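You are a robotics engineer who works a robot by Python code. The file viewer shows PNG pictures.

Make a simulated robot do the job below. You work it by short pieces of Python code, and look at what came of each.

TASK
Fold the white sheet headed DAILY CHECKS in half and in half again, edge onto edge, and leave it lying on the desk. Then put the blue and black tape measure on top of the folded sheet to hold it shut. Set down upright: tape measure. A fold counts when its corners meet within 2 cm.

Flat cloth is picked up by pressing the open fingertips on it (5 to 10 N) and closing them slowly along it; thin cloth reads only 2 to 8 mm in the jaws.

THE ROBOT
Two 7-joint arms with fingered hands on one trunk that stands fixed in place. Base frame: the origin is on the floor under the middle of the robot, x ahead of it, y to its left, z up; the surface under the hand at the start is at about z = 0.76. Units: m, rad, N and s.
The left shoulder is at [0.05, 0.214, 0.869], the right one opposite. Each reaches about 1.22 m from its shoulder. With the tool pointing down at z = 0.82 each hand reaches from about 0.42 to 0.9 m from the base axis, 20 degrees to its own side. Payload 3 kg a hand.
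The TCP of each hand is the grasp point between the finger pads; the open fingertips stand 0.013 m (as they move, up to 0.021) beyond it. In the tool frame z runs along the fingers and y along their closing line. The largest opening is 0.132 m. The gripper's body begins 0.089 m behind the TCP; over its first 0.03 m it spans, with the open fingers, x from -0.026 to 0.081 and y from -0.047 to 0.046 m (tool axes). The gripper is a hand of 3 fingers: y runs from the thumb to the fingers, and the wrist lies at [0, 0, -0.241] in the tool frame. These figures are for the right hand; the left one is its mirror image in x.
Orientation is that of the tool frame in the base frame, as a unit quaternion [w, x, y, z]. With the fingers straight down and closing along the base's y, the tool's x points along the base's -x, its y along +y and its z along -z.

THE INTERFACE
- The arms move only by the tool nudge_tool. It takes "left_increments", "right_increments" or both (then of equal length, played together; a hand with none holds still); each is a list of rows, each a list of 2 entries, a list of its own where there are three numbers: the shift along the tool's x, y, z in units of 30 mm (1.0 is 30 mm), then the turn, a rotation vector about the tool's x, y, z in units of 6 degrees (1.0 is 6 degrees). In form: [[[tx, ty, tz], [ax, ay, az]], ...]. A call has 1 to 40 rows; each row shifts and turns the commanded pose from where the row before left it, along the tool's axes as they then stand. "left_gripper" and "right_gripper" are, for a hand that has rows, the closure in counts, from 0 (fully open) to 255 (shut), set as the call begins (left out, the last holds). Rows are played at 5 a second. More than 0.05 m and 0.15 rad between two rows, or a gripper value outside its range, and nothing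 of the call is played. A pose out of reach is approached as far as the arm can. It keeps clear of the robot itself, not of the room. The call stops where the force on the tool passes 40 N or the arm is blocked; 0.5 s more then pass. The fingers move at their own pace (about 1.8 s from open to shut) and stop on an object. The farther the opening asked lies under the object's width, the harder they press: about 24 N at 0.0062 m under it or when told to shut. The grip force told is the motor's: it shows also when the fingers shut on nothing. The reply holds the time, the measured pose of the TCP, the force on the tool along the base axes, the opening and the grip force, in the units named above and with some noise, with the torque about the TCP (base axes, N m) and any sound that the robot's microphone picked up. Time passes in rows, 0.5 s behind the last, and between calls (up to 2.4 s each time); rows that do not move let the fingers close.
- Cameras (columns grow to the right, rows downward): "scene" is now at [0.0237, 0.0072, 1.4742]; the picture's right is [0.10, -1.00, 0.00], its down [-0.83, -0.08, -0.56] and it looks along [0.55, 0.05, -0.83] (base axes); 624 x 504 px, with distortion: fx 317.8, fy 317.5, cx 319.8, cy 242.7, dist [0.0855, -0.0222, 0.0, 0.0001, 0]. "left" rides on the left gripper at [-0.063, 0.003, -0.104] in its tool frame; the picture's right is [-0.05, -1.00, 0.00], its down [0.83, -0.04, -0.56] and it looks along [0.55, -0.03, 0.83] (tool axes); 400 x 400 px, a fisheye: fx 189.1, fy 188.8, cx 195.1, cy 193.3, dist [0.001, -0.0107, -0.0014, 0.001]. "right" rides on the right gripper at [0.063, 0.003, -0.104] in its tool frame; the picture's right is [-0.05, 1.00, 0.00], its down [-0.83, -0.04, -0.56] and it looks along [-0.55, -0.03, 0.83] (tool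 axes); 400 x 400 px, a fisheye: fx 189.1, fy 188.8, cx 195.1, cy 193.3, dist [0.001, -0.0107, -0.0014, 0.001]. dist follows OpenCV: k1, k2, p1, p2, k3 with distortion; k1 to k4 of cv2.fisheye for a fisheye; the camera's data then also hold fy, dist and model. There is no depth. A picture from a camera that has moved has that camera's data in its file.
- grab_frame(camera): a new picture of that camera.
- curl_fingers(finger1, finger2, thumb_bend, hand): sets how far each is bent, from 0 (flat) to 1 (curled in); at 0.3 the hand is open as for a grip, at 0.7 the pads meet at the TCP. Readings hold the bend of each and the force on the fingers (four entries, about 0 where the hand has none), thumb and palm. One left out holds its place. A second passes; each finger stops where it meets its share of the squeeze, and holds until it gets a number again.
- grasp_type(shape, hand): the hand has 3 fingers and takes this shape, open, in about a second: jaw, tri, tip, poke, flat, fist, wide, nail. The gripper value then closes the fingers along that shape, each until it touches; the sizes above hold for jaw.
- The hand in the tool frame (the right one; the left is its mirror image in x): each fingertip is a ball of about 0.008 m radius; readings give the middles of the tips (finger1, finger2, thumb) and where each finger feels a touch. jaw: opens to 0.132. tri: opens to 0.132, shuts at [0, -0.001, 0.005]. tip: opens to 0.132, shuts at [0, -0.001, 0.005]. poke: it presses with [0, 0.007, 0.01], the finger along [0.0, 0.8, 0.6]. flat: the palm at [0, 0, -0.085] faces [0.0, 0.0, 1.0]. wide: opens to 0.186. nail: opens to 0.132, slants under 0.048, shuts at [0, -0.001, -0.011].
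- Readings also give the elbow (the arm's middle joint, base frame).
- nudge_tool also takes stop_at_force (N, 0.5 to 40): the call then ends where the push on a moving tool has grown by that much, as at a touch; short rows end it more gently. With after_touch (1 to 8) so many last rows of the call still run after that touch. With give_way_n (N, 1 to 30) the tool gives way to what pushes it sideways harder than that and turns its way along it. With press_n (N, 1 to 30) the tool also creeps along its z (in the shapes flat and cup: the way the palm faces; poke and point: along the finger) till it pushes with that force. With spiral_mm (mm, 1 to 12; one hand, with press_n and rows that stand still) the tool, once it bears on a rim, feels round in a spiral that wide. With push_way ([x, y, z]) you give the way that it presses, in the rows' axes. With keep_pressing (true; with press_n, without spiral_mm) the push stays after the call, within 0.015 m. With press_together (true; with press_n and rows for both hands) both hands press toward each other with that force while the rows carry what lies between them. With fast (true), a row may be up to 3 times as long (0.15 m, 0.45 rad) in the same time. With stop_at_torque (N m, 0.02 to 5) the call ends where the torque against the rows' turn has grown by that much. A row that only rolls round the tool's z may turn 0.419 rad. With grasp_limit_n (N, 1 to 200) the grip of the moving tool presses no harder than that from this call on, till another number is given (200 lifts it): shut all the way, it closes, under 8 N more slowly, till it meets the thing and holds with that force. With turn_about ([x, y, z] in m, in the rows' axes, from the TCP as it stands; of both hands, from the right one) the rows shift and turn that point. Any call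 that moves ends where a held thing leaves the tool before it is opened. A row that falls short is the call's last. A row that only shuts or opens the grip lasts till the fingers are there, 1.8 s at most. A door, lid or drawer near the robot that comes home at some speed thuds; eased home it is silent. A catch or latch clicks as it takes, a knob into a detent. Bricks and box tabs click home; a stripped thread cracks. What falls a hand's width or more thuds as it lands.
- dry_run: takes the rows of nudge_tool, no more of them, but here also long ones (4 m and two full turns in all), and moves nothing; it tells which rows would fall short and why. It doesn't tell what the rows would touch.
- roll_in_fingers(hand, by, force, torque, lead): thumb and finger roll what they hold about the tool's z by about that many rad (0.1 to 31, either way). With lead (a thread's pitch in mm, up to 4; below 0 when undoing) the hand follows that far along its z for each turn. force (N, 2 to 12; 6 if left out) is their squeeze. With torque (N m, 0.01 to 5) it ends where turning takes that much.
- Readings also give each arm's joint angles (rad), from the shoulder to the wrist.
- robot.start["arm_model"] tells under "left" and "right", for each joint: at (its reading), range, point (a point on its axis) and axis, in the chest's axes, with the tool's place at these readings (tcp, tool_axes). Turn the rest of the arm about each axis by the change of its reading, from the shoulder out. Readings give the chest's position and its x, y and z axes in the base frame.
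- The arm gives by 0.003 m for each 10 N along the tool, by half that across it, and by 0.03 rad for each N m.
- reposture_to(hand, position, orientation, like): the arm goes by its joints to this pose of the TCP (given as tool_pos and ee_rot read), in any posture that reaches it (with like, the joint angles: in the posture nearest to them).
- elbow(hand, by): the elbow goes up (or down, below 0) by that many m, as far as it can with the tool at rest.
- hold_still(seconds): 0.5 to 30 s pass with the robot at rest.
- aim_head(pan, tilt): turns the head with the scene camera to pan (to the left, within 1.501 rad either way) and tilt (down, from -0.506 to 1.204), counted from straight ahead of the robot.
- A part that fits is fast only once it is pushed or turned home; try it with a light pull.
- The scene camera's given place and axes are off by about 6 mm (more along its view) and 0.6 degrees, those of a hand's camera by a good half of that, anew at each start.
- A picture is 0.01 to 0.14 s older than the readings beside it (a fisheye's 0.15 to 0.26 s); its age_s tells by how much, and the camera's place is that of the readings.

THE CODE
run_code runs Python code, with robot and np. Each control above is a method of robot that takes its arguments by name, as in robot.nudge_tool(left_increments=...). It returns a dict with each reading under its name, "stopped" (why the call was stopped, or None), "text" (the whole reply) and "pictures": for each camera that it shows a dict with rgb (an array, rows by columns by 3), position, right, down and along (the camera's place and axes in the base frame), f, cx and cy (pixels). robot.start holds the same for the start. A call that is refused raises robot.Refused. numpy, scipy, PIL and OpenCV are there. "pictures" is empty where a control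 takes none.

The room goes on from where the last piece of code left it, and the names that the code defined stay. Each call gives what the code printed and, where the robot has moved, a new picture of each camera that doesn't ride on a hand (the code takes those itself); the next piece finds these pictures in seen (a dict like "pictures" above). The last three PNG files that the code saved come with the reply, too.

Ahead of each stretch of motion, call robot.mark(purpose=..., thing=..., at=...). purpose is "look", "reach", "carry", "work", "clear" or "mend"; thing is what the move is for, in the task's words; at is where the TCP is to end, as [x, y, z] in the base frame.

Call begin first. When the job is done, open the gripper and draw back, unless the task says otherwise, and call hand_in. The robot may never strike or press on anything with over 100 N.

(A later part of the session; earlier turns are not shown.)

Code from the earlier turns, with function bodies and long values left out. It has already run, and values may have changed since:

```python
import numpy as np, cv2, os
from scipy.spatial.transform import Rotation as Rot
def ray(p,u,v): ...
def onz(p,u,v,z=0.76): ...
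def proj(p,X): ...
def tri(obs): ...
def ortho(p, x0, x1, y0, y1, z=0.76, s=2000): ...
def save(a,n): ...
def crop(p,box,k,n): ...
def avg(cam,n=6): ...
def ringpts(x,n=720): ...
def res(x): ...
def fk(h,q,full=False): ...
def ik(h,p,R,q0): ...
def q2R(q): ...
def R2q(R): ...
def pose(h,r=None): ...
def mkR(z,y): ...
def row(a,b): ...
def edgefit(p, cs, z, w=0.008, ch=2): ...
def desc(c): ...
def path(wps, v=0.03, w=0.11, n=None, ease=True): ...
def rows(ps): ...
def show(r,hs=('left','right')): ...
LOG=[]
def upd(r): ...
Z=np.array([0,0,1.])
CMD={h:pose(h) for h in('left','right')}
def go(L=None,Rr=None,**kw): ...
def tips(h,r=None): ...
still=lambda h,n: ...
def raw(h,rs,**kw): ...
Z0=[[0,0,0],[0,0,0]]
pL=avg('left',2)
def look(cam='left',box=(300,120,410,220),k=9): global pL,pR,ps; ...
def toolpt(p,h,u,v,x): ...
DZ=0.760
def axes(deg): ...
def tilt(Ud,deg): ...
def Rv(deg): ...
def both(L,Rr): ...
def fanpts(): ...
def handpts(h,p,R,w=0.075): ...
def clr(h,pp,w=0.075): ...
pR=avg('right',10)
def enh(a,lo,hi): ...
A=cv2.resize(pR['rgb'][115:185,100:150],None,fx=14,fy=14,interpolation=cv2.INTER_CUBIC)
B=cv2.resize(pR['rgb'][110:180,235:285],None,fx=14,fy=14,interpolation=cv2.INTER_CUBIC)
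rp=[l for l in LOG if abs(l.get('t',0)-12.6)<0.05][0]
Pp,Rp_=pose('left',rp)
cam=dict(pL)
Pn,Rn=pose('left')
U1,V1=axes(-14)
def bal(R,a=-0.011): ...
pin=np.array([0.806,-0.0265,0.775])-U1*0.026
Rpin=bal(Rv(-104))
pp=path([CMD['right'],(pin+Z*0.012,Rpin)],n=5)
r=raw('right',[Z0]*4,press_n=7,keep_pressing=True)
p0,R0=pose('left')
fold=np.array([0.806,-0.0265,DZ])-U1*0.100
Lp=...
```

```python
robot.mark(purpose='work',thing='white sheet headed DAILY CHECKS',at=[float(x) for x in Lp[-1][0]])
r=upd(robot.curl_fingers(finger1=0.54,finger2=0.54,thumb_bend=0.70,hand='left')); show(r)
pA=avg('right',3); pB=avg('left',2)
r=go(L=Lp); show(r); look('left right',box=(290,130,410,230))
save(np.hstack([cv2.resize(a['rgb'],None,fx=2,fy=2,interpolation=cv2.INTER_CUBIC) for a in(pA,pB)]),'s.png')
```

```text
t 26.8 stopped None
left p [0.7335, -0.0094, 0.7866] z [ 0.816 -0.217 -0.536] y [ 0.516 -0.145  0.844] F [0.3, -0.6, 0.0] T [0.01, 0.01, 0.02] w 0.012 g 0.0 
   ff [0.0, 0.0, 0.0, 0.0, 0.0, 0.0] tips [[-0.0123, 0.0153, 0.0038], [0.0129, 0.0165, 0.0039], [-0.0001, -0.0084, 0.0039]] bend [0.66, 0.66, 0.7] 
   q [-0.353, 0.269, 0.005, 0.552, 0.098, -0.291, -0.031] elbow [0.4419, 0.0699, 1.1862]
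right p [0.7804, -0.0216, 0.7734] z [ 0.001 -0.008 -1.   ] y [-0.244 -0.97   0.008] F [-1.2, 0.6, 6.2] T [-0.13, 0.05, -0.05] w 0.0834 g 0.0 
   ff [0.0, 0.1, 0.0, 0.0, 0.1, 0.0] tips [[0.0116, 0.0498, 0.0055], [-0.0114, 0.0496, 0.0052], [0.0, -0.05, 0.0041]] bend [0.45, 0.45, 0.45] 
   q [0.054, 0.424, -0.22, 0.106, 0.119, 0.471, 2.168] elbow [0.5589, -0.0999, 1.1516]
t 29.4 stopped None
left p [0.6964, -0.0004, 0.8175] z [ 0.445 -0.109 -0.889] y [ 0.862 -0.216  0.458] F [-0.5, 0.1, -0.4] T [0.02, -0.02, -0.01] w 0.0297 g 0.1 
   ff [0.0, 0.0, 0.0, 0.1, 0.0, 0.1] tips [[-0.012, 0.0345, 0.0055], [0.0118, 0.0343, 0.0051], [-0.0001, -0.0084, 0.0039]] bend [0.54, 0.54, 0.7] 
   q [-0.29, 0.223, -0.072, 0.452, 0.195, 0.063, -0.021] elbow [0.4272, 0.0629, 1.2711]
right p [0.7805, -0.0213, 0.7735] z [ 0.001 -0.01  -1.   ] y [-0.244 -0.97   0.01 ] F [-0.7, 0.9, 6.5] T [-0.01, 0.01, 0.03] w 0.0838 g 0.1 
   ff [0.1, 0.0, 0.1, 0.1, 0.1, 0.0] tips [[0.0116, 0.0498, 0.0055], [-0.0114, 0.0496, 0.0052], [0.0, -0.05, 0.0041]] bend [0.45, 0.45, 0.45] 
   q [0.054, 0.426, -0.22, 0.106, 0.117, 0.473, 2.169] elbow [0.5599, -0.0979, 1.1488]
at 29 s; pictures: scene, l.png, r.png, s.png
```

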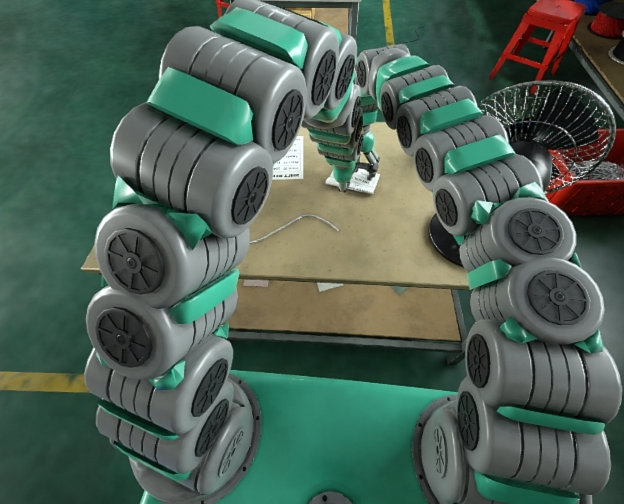

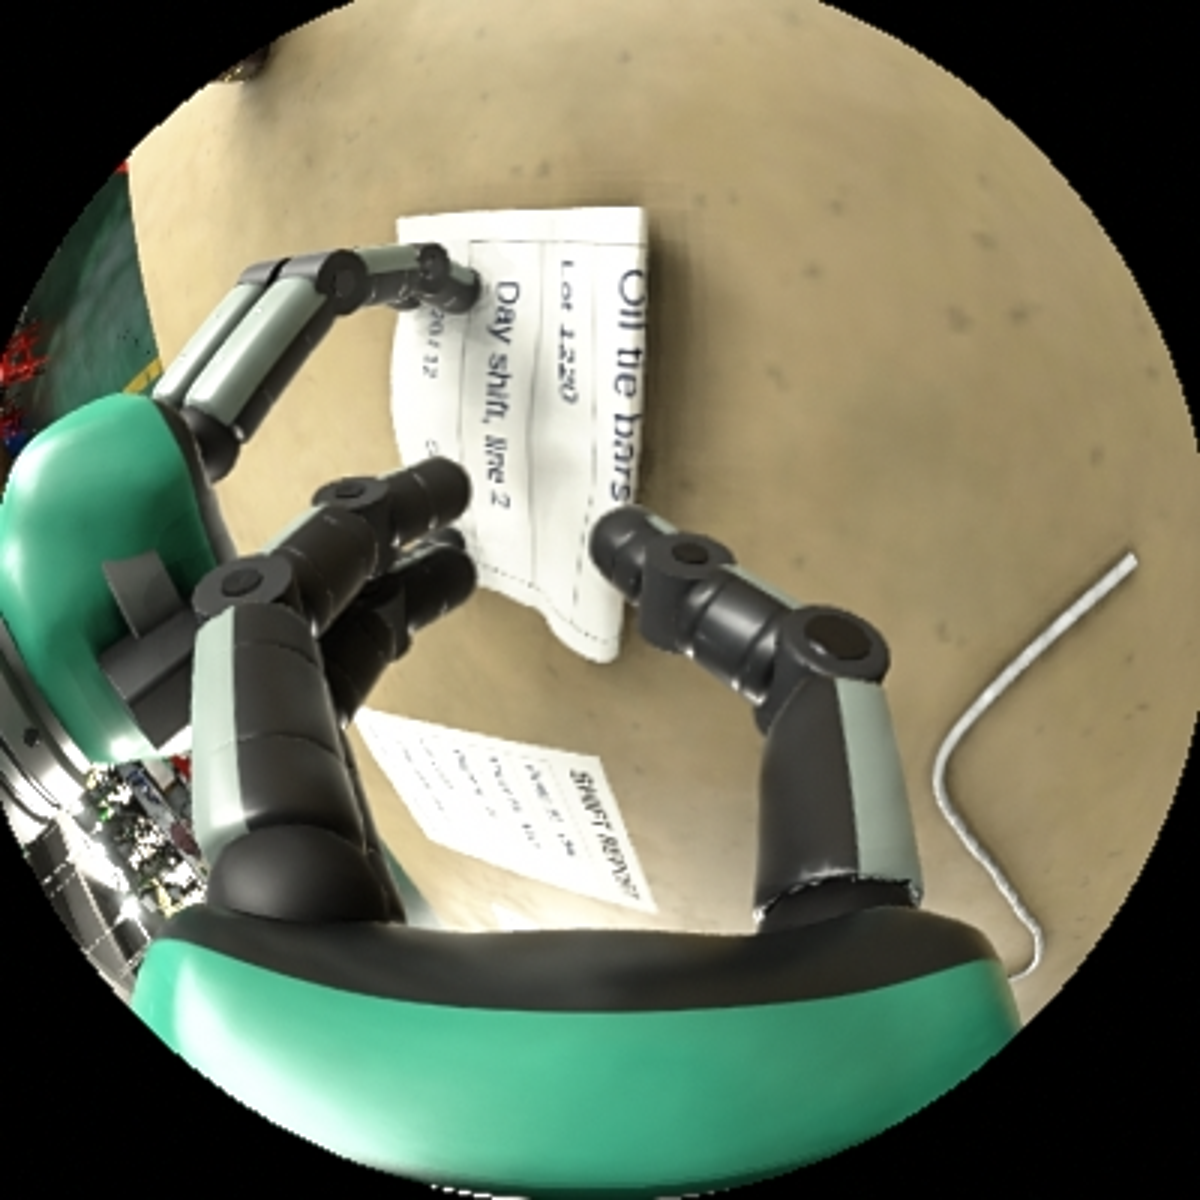

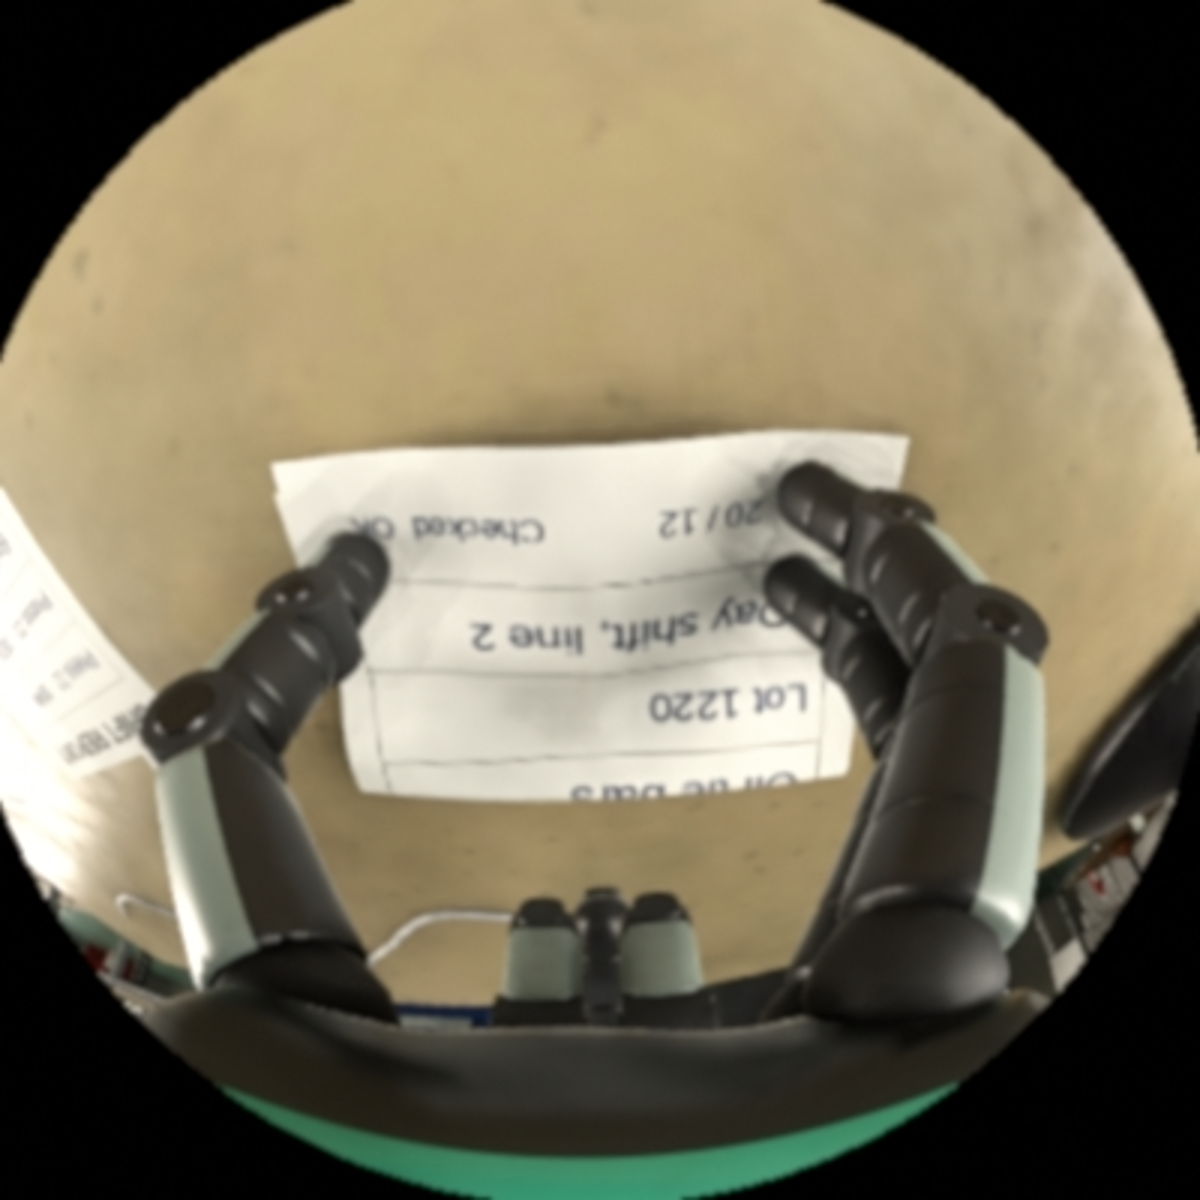

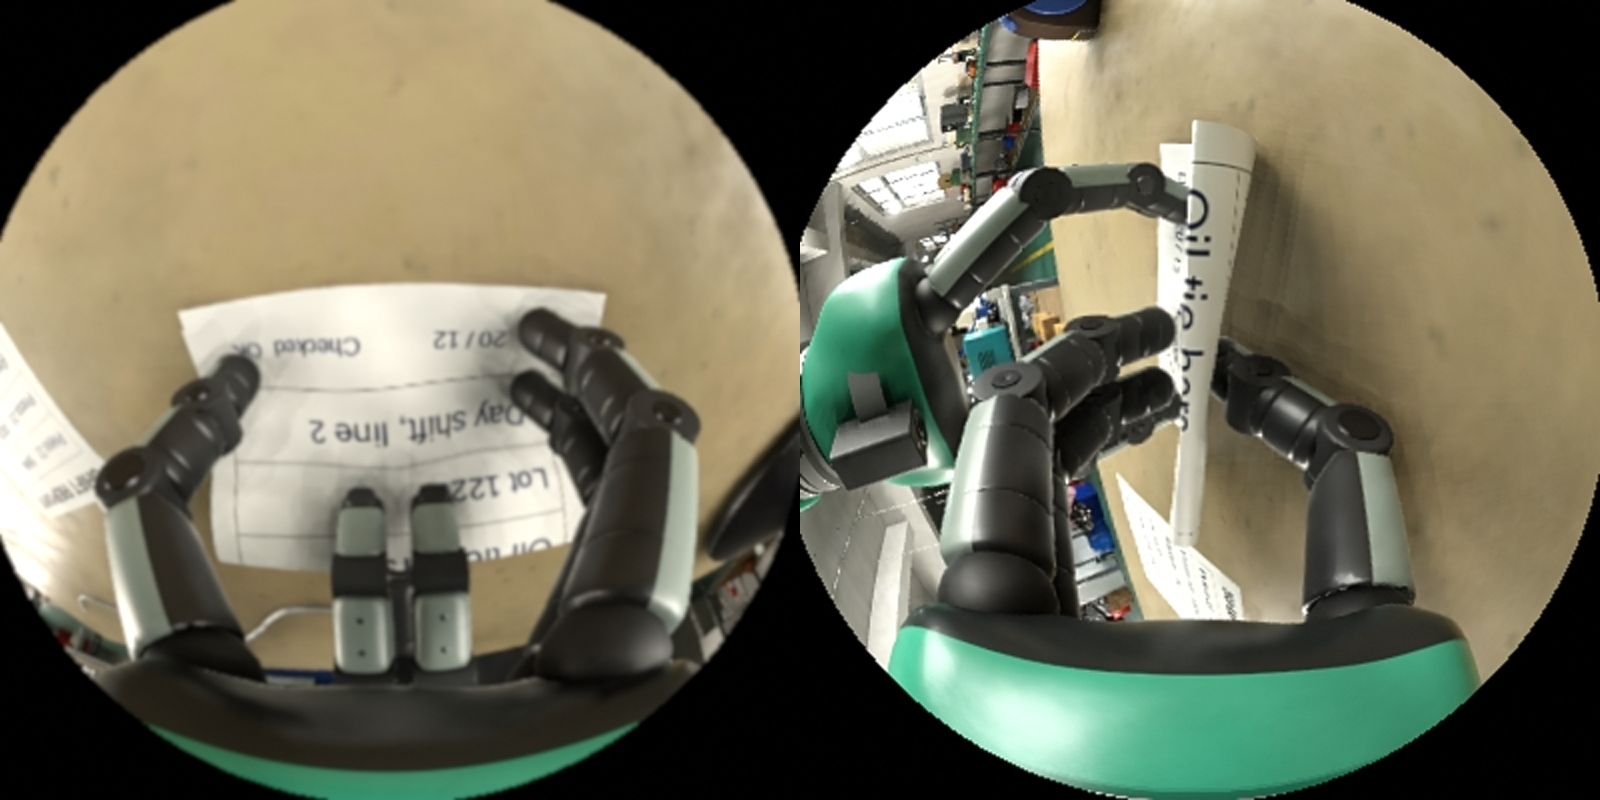

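```python
M=np.array([0.806,-0.0265,DZ])
A1=onz(pL,643/3-.5,207/3-.5,0.769); A2=onz(pL,615/3-.5,655/3-.5,0.769)
print('loop ends',[(round((a-M)@U1,4),round((a-M)@V1,4)) for a in(A1,A2)])
Rc=tilt(U1,27); TH=np.array([0,-0.0084,0.0039])
def thumb_at(u,v,h,R=Rc): return (M+U1*u+V1*v+Z*(h+0.008)-R@TH,R)
robot.mark(purpose='work',thing='white sheet headed DAILY CHECKS',at=[float(x) for x in thumb_at(-0.097,0,0.001)[0]])
pp=path([CMD['left'],thumb_at(-0.097,0,0.020)],n=3,ease=False)
r=go(L=pp+path([pp[-1],thumb_at(-0.097,0,-0.008)],n=7,ease=False)[1:],stop_at_force=10); show(r); print(tips('left'))
look('left right',box=(290,130,410,230))
```

```text
loop ends [(np.float64(-0.0988), np.float64(-0.0769)), (np.float64(-0.1023), np.float64(0.0686))]
t 32.9 stopped stopped in row 10 (left hand): the force on the tool changed by as much as was asked; the commanded pose now lies on the row's line, as far along as the tool got
left p [0.7159, -0.0055, 0.7744] z [ 0.445 -0.112 -0.889] y [ 0.862 -0.216  0.458] F [0.2, 0.5, 3.8] T [0.02, -0.01, -0.01] w 0.0262 g 0.0 
   ff [0.0, 0.1, 0.0, 0.1, 0.0, 0.0] tips [[-0.012, 0.0345, 0.0055], [0.0118, 0.0343, 0.0051], [0.0004, -0.0048, 0.0022]] bend [0.54, 0.54, 0.72] 
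   q [-0.281, 0.262, -0.075, 0.435, 0.194, 0.047, -0.016] elbow [0.4491, 0.0586, 1.2345]
right p [0.7806, -0.0213, 0.7738] z [ 0.003 -0.008 -1.   ] y [-0.244 -0.97   0.007] F [-0.6, 1.2, 8.2] T [0.04, -0.05, 0.01] w 0.0849 g 0.1 
   ff [0.0, 0.1, 0.1, 0.1, 0.1, 0.0] tips [[0.0119, 0.0508, 0.0057], [-0.0114, 0.0496, 0.0052], [0.0, -0.0514, 0.0048]] bend [0.44, 0.44, 0.44] 
   q [0.054, 0.424, -0.22, 0.106, 0.119, 0.471, 2.168] elbow [0.5597, -0.0978, 1.1499]
[[ 0.74517892 -0.02519226  0.78532977]
 [ 0.75060555 -0.00201628  0.78558607]
 [ 0.7128366  -0.00432253  0.77024438]]
at 33 s; pictures: scene, l.png, r.png, s.png
```

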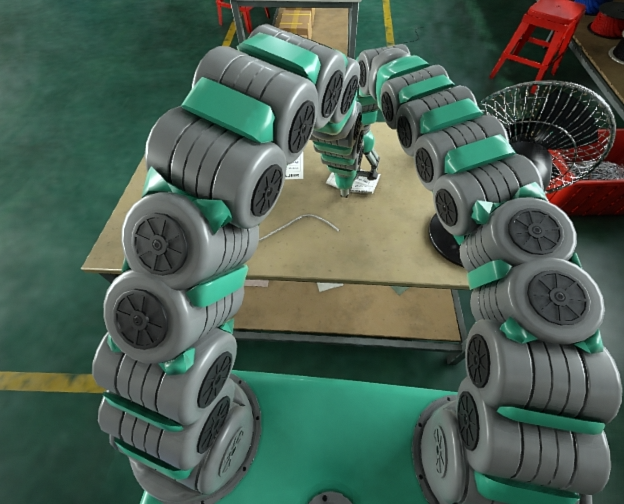

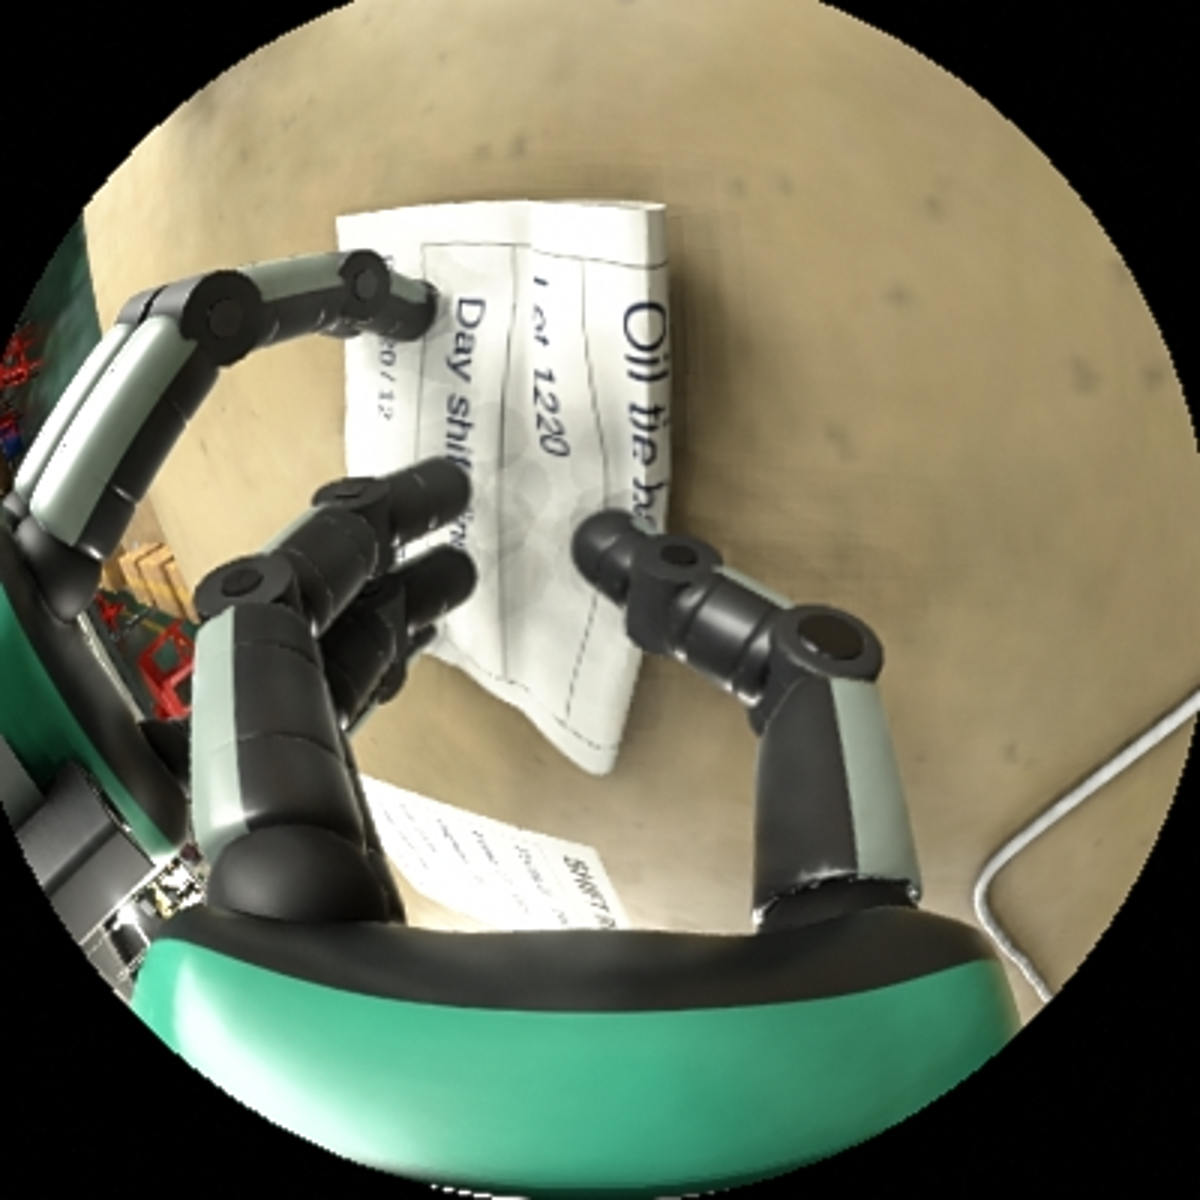

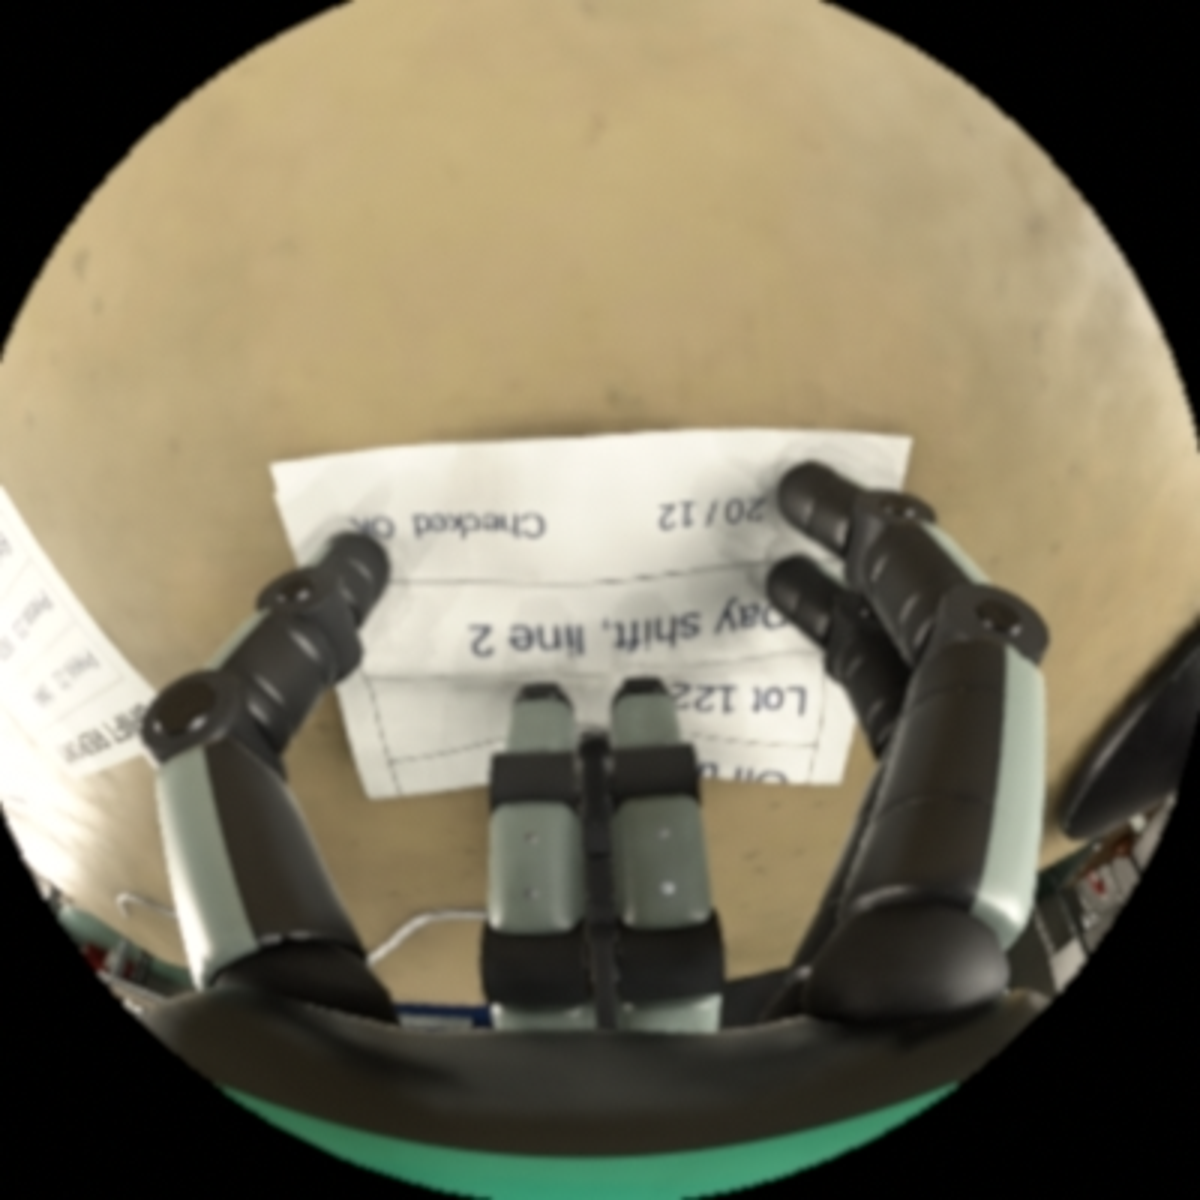

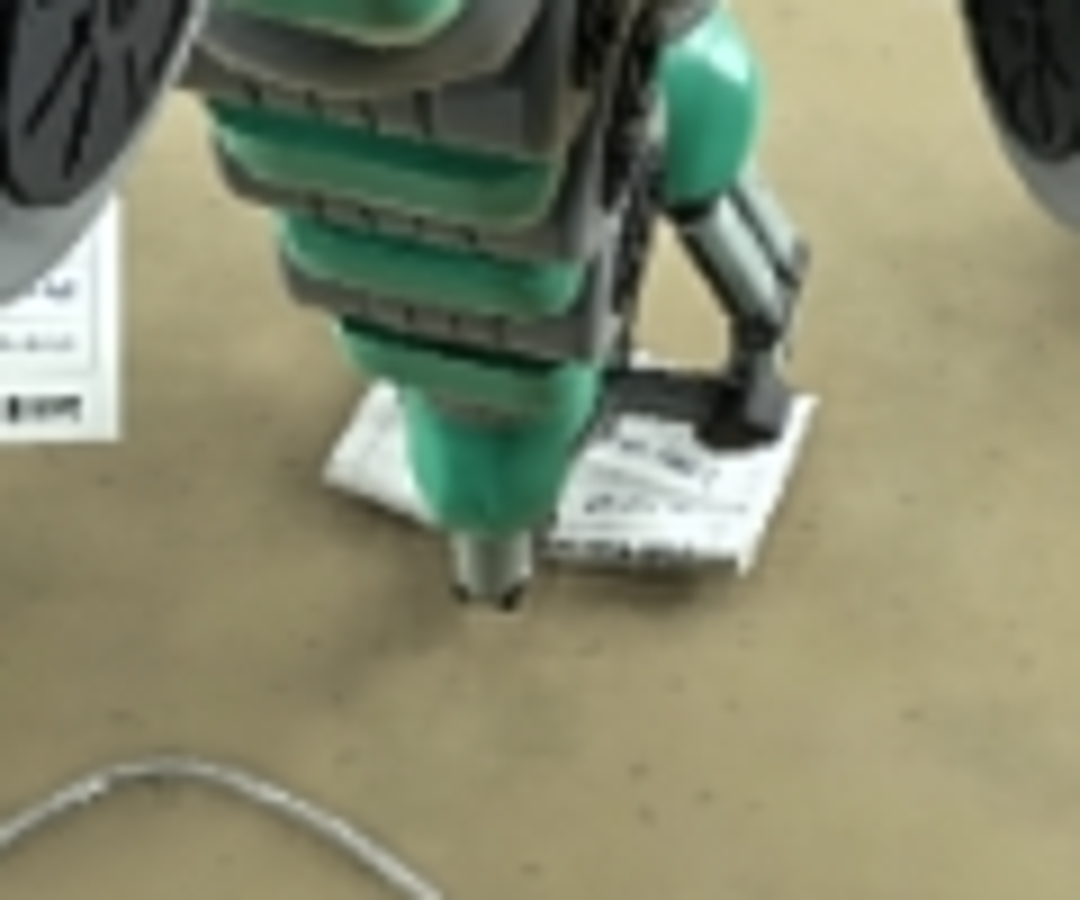

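```python
robot.mark(purpose='work',thing='white sheet headed DAILY CHECKS',at=[float(x) for x in thumb_at(-0.102,0.048,0.001)[0]])
r=go(L=path([CMD['left'],thumb_at(-0.100,0.008,0.022),thumb_at(-0.102,0.046,0.028)],n=5)); show(r,['left'])
look('left right',box=(290,130,410,230))
```

```text
t 34.4 stopped None
left p [0.7249, 0.0417, 0.8014] z [ 0.438 -0.11  -0.892] y [ 0.865 -0.218  0.452] F [-0.8, 0.1, -0.2] T [-0.01, -0.01, -0.05] w 0.0294 g 0.0 
   ff [0.0, 0.0, 0.1, 0.0, 0.0, 0.1] tips [[-0.012, 0.0345, 0.0055], [0.0118, 0.0343, 0.0051], [0.0005, -0.0088, 0.0036]] bend [0.54, 0.54, 0.7] 
   q [-0.23, 0.244, -0.026, 0.436, 0.131, 0.066, -0.094] elbow [0.4566, 0.108, 1.2568]
at 34 s; pictures: scene, l.png, r.png, s.png
```

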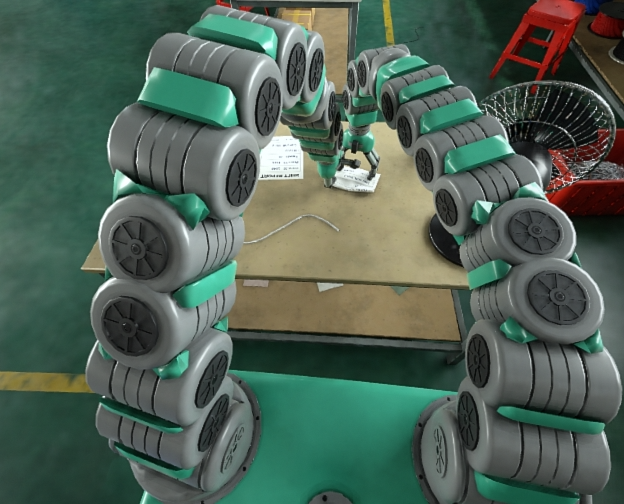

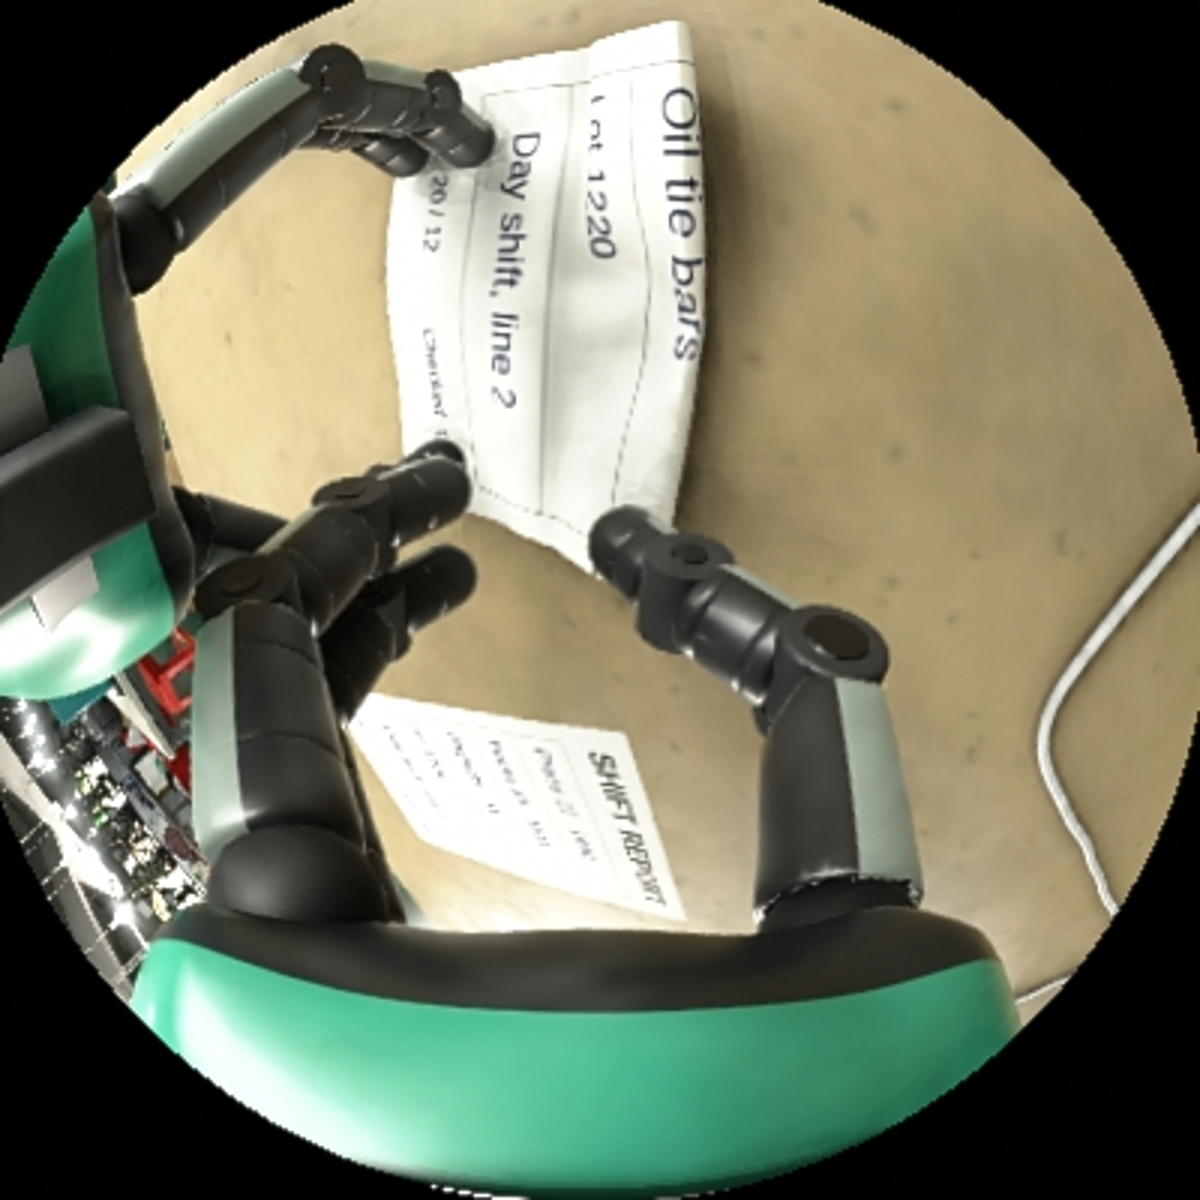

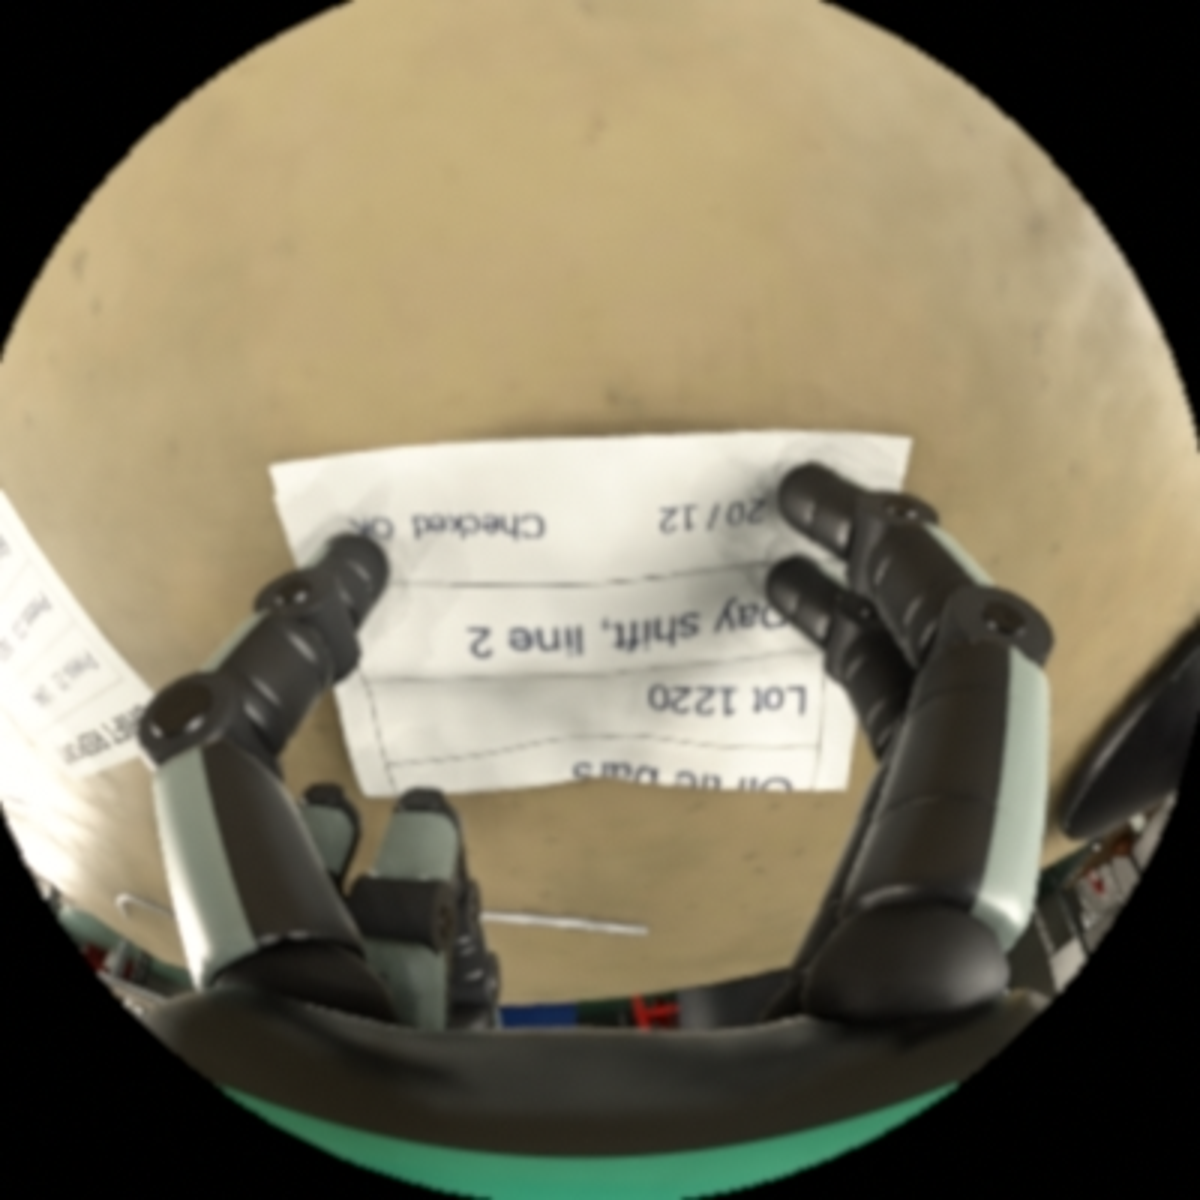

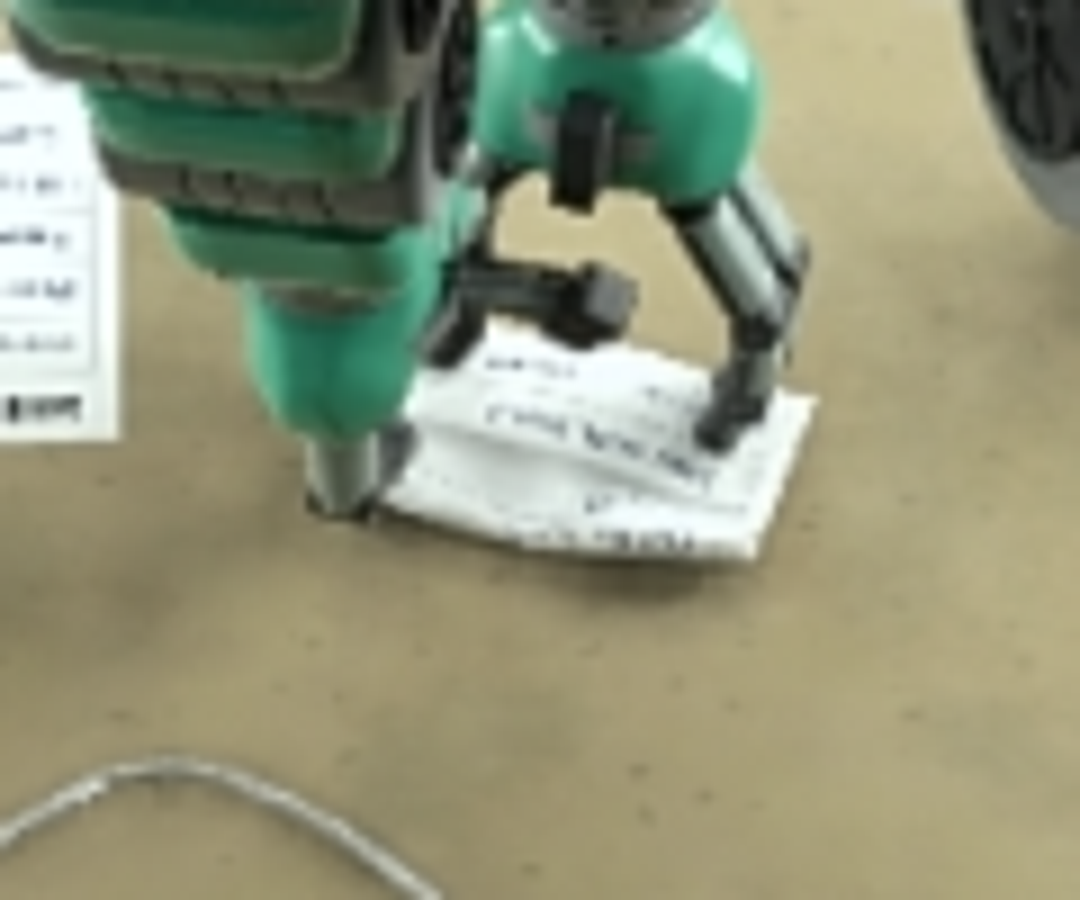

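```python
def uvh(a): return np.round([(a-M)@U1,(a-M)@V1,a[2]-DZ],4)
def L3(u,v): return (pL,u/3-.5,v/3-.5)
def R3(u,v): return (pR,u/3-.5,v/3-.5)
X,e=tri([L3(680,22),R3(846,790)]);print('right end',uvh(X),e)
X,e=tri([L3(683,350),R3(580,775)]);print('s of bars',uvh(X),e)
X,e=tri([L3(612,510),R3(388,763)]);print('frame corner left',uvh(X),e)
X,e=tri([L3(587,80),R3(822,665)]);print('line right',uvh(X),e)
X,e=tri([L3(543,515),R3(371,680)]);print('line left',uvh(X),e)
for uv in[(704,330),(690,430),(675,520),(712,200),(695,60)]: print([uvh(onz(*L3(*uv),z)) for z in(0.762,0.772)])
```

```text
right end [-0.1002 -0.0705  0.0273] [0.0024 0.0024]
s of bars [-0.1019  0.0062  0.012 ] [0.0003 0.0003]
frame corner left [-0.0875  0.0561  0.0157] [0.0063 0.0063]
line right [-0.0694 -0.0637  0.0043] [0.0012 0.0012]
line left [-0.0637  0.0617  0.0075] [0.0008 0.0008]
[array([-0.1036,  0.0017,  0.002 ]), array([-0.1063,  0.0004,  0.012 ])]
[array([-0.1031,  0.0278,  0.002 ]), array([-0.1058,  0.0246,  0.012 ])]
[array([-0.1024,  0.054 ,  0.002 ]), array([-0.1051,  0.0489,  0.012 ])]
[array([-0.1025, -0.0306,  0.002 ]), array([-0.1052, -0.0295,  0.012 ])]
[array([-0.0962, -0.068 ,  0.002 ]), array([-0.0994, -0.0642,  0.012 ])]
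at 34 s; pictures: none, as the robot has not moved
```

```python
def dab(f,u0,u1,v,htop,hb=-0.004): return [f(u0,v,htop),f((u0*2+u1)/3,v,htop*0.55),f(u1,v,0.004),f(u1,v,hb+0.002),f(u1,v,hb),f(u1,v,hb)]
f=thumb_at
pp=[CMD['left']]+dab(f,-0.095,-0.101,0.054,0.025)+[f(-0.101,0.052,0.008),f(-0.100,0.042,0.018)]+dab(f,-0.099,-0.101,0.027,0.016)+[f(-0.101,0.025,0.008),f(-0.100,0.012,0.022),f(-0.099,-0.010,0.028)]+dab(f,-0.096,-0.101,-0.028,0.025)+[f(-0.101,-0.029,0.010),f(-0.098,-0.038,0.026)]+dab(f,-0.095,-0.101,-0.056,0.026)
print(len(pp)); d=robot.dry_run(left_increments=rows(pp))['text']; print(d)
```

```text
32
every row is in reach
left fingertips at the last pose, as now bent (base frame): [[0.73, -0.077, 0.781], [0.736, -0.054, 0.781], [0.695, -0.056, 0.762]]
at 34 s; pictures: scene
```

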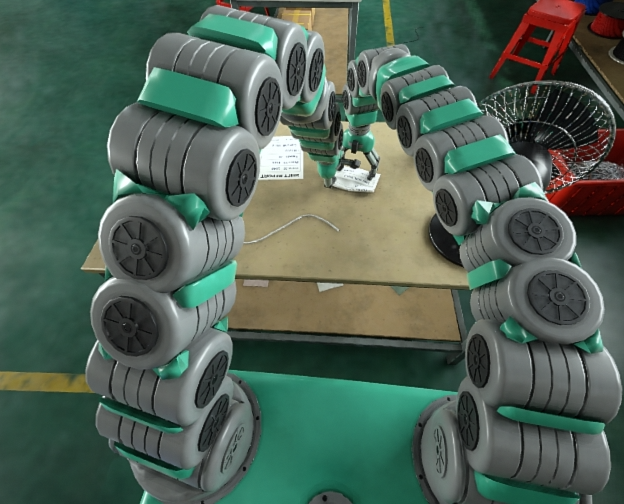

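```python
TH=np.array([0,-0.0066,0.0026])
pp=[CMD['left']]+dab(f,-0.096,-0.101,0.054,0.026)+[f(-0.101,0.052,0.008),f(-0.100,0.042,0.018)]+dab(f,-0.099,-0.101,0.027,0.016)+[f(-0.101,0.025,0.008),f(-0.100,0.012,0.022),f(-0.099,-0.010,0.028)]+dab(f,-0.097,-0.101,-0.028,0.025)+[f(-0.101,-0.029,0.010),f(-0.098,-0.038,0.026)]+dab(f,-0.096,-0.101,-0.056,0.026)
robot.mark(purpose='work',thing='white sheet headed DAILY CHECKS',at=[float(x) for x in pp[-1][0]])
r=go(L=pp,left_gripper=255); show(r); print(tips('left')); look('left right',box=(290,130,410,230))
```

```text
t 43.5 stopped None
left p [0.7002, -0.0571, 0.7715] z [ 0.44  -0.111 -0.891] y [ 0.865 -0.215  0.453] F [0.0, -0.3, 3.2] T [0.0, -0.05, 0.0] w 0.0 g 7.7 
   ff [0.0, 0.0, 0.1, 0.0, 0.0, 0.1] tips [[-0.0119, 0.0051, 0.0045], [0.0115, 0.0066, 0.0055], [-0.0008, 0.0025, 0.002]] bend [0.71, 0.71, 0.7] 
   q [-0.667, 0.26, 0.286, 0.415, -1.276, 0.122, 1.066] elbow [0.4549, 0.0735, 1.2179]
right p [0.7805, -0.0214, 0.7732] z [-0.001 -0.01  -1.   ] y [-0.242 -0.97   0.01 ] F [0.4, -0.6, 6.3] T [-0.08, 0.04, 0.03] w 0.083 g 0.0 
   ff [0.0, 0.0, 0.0, 0.0, 0.1, 0.0] tips [[0.012, 0.0497, 0.0054], [-0.0114, 0.0496, 0.0052], [0.0001, -0.0513, 0.004]] bend [0.45, 0.45, 0.45] 
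   q [0.052, 0.426, -0.22, 0.105, 0.113, 0.475, 2.169] elbow [0.5589, -0.1003, 1.1473]
[[ 0.70371779 -0.07024007  0.7698166 ]
 [ 0.71110375 -0.04796456  0.76957339]
 [ 0.70304893 -0.05863396  0.7708515 ]]
at 44 s; pictures: scene, l.png, r.png, s.png
```

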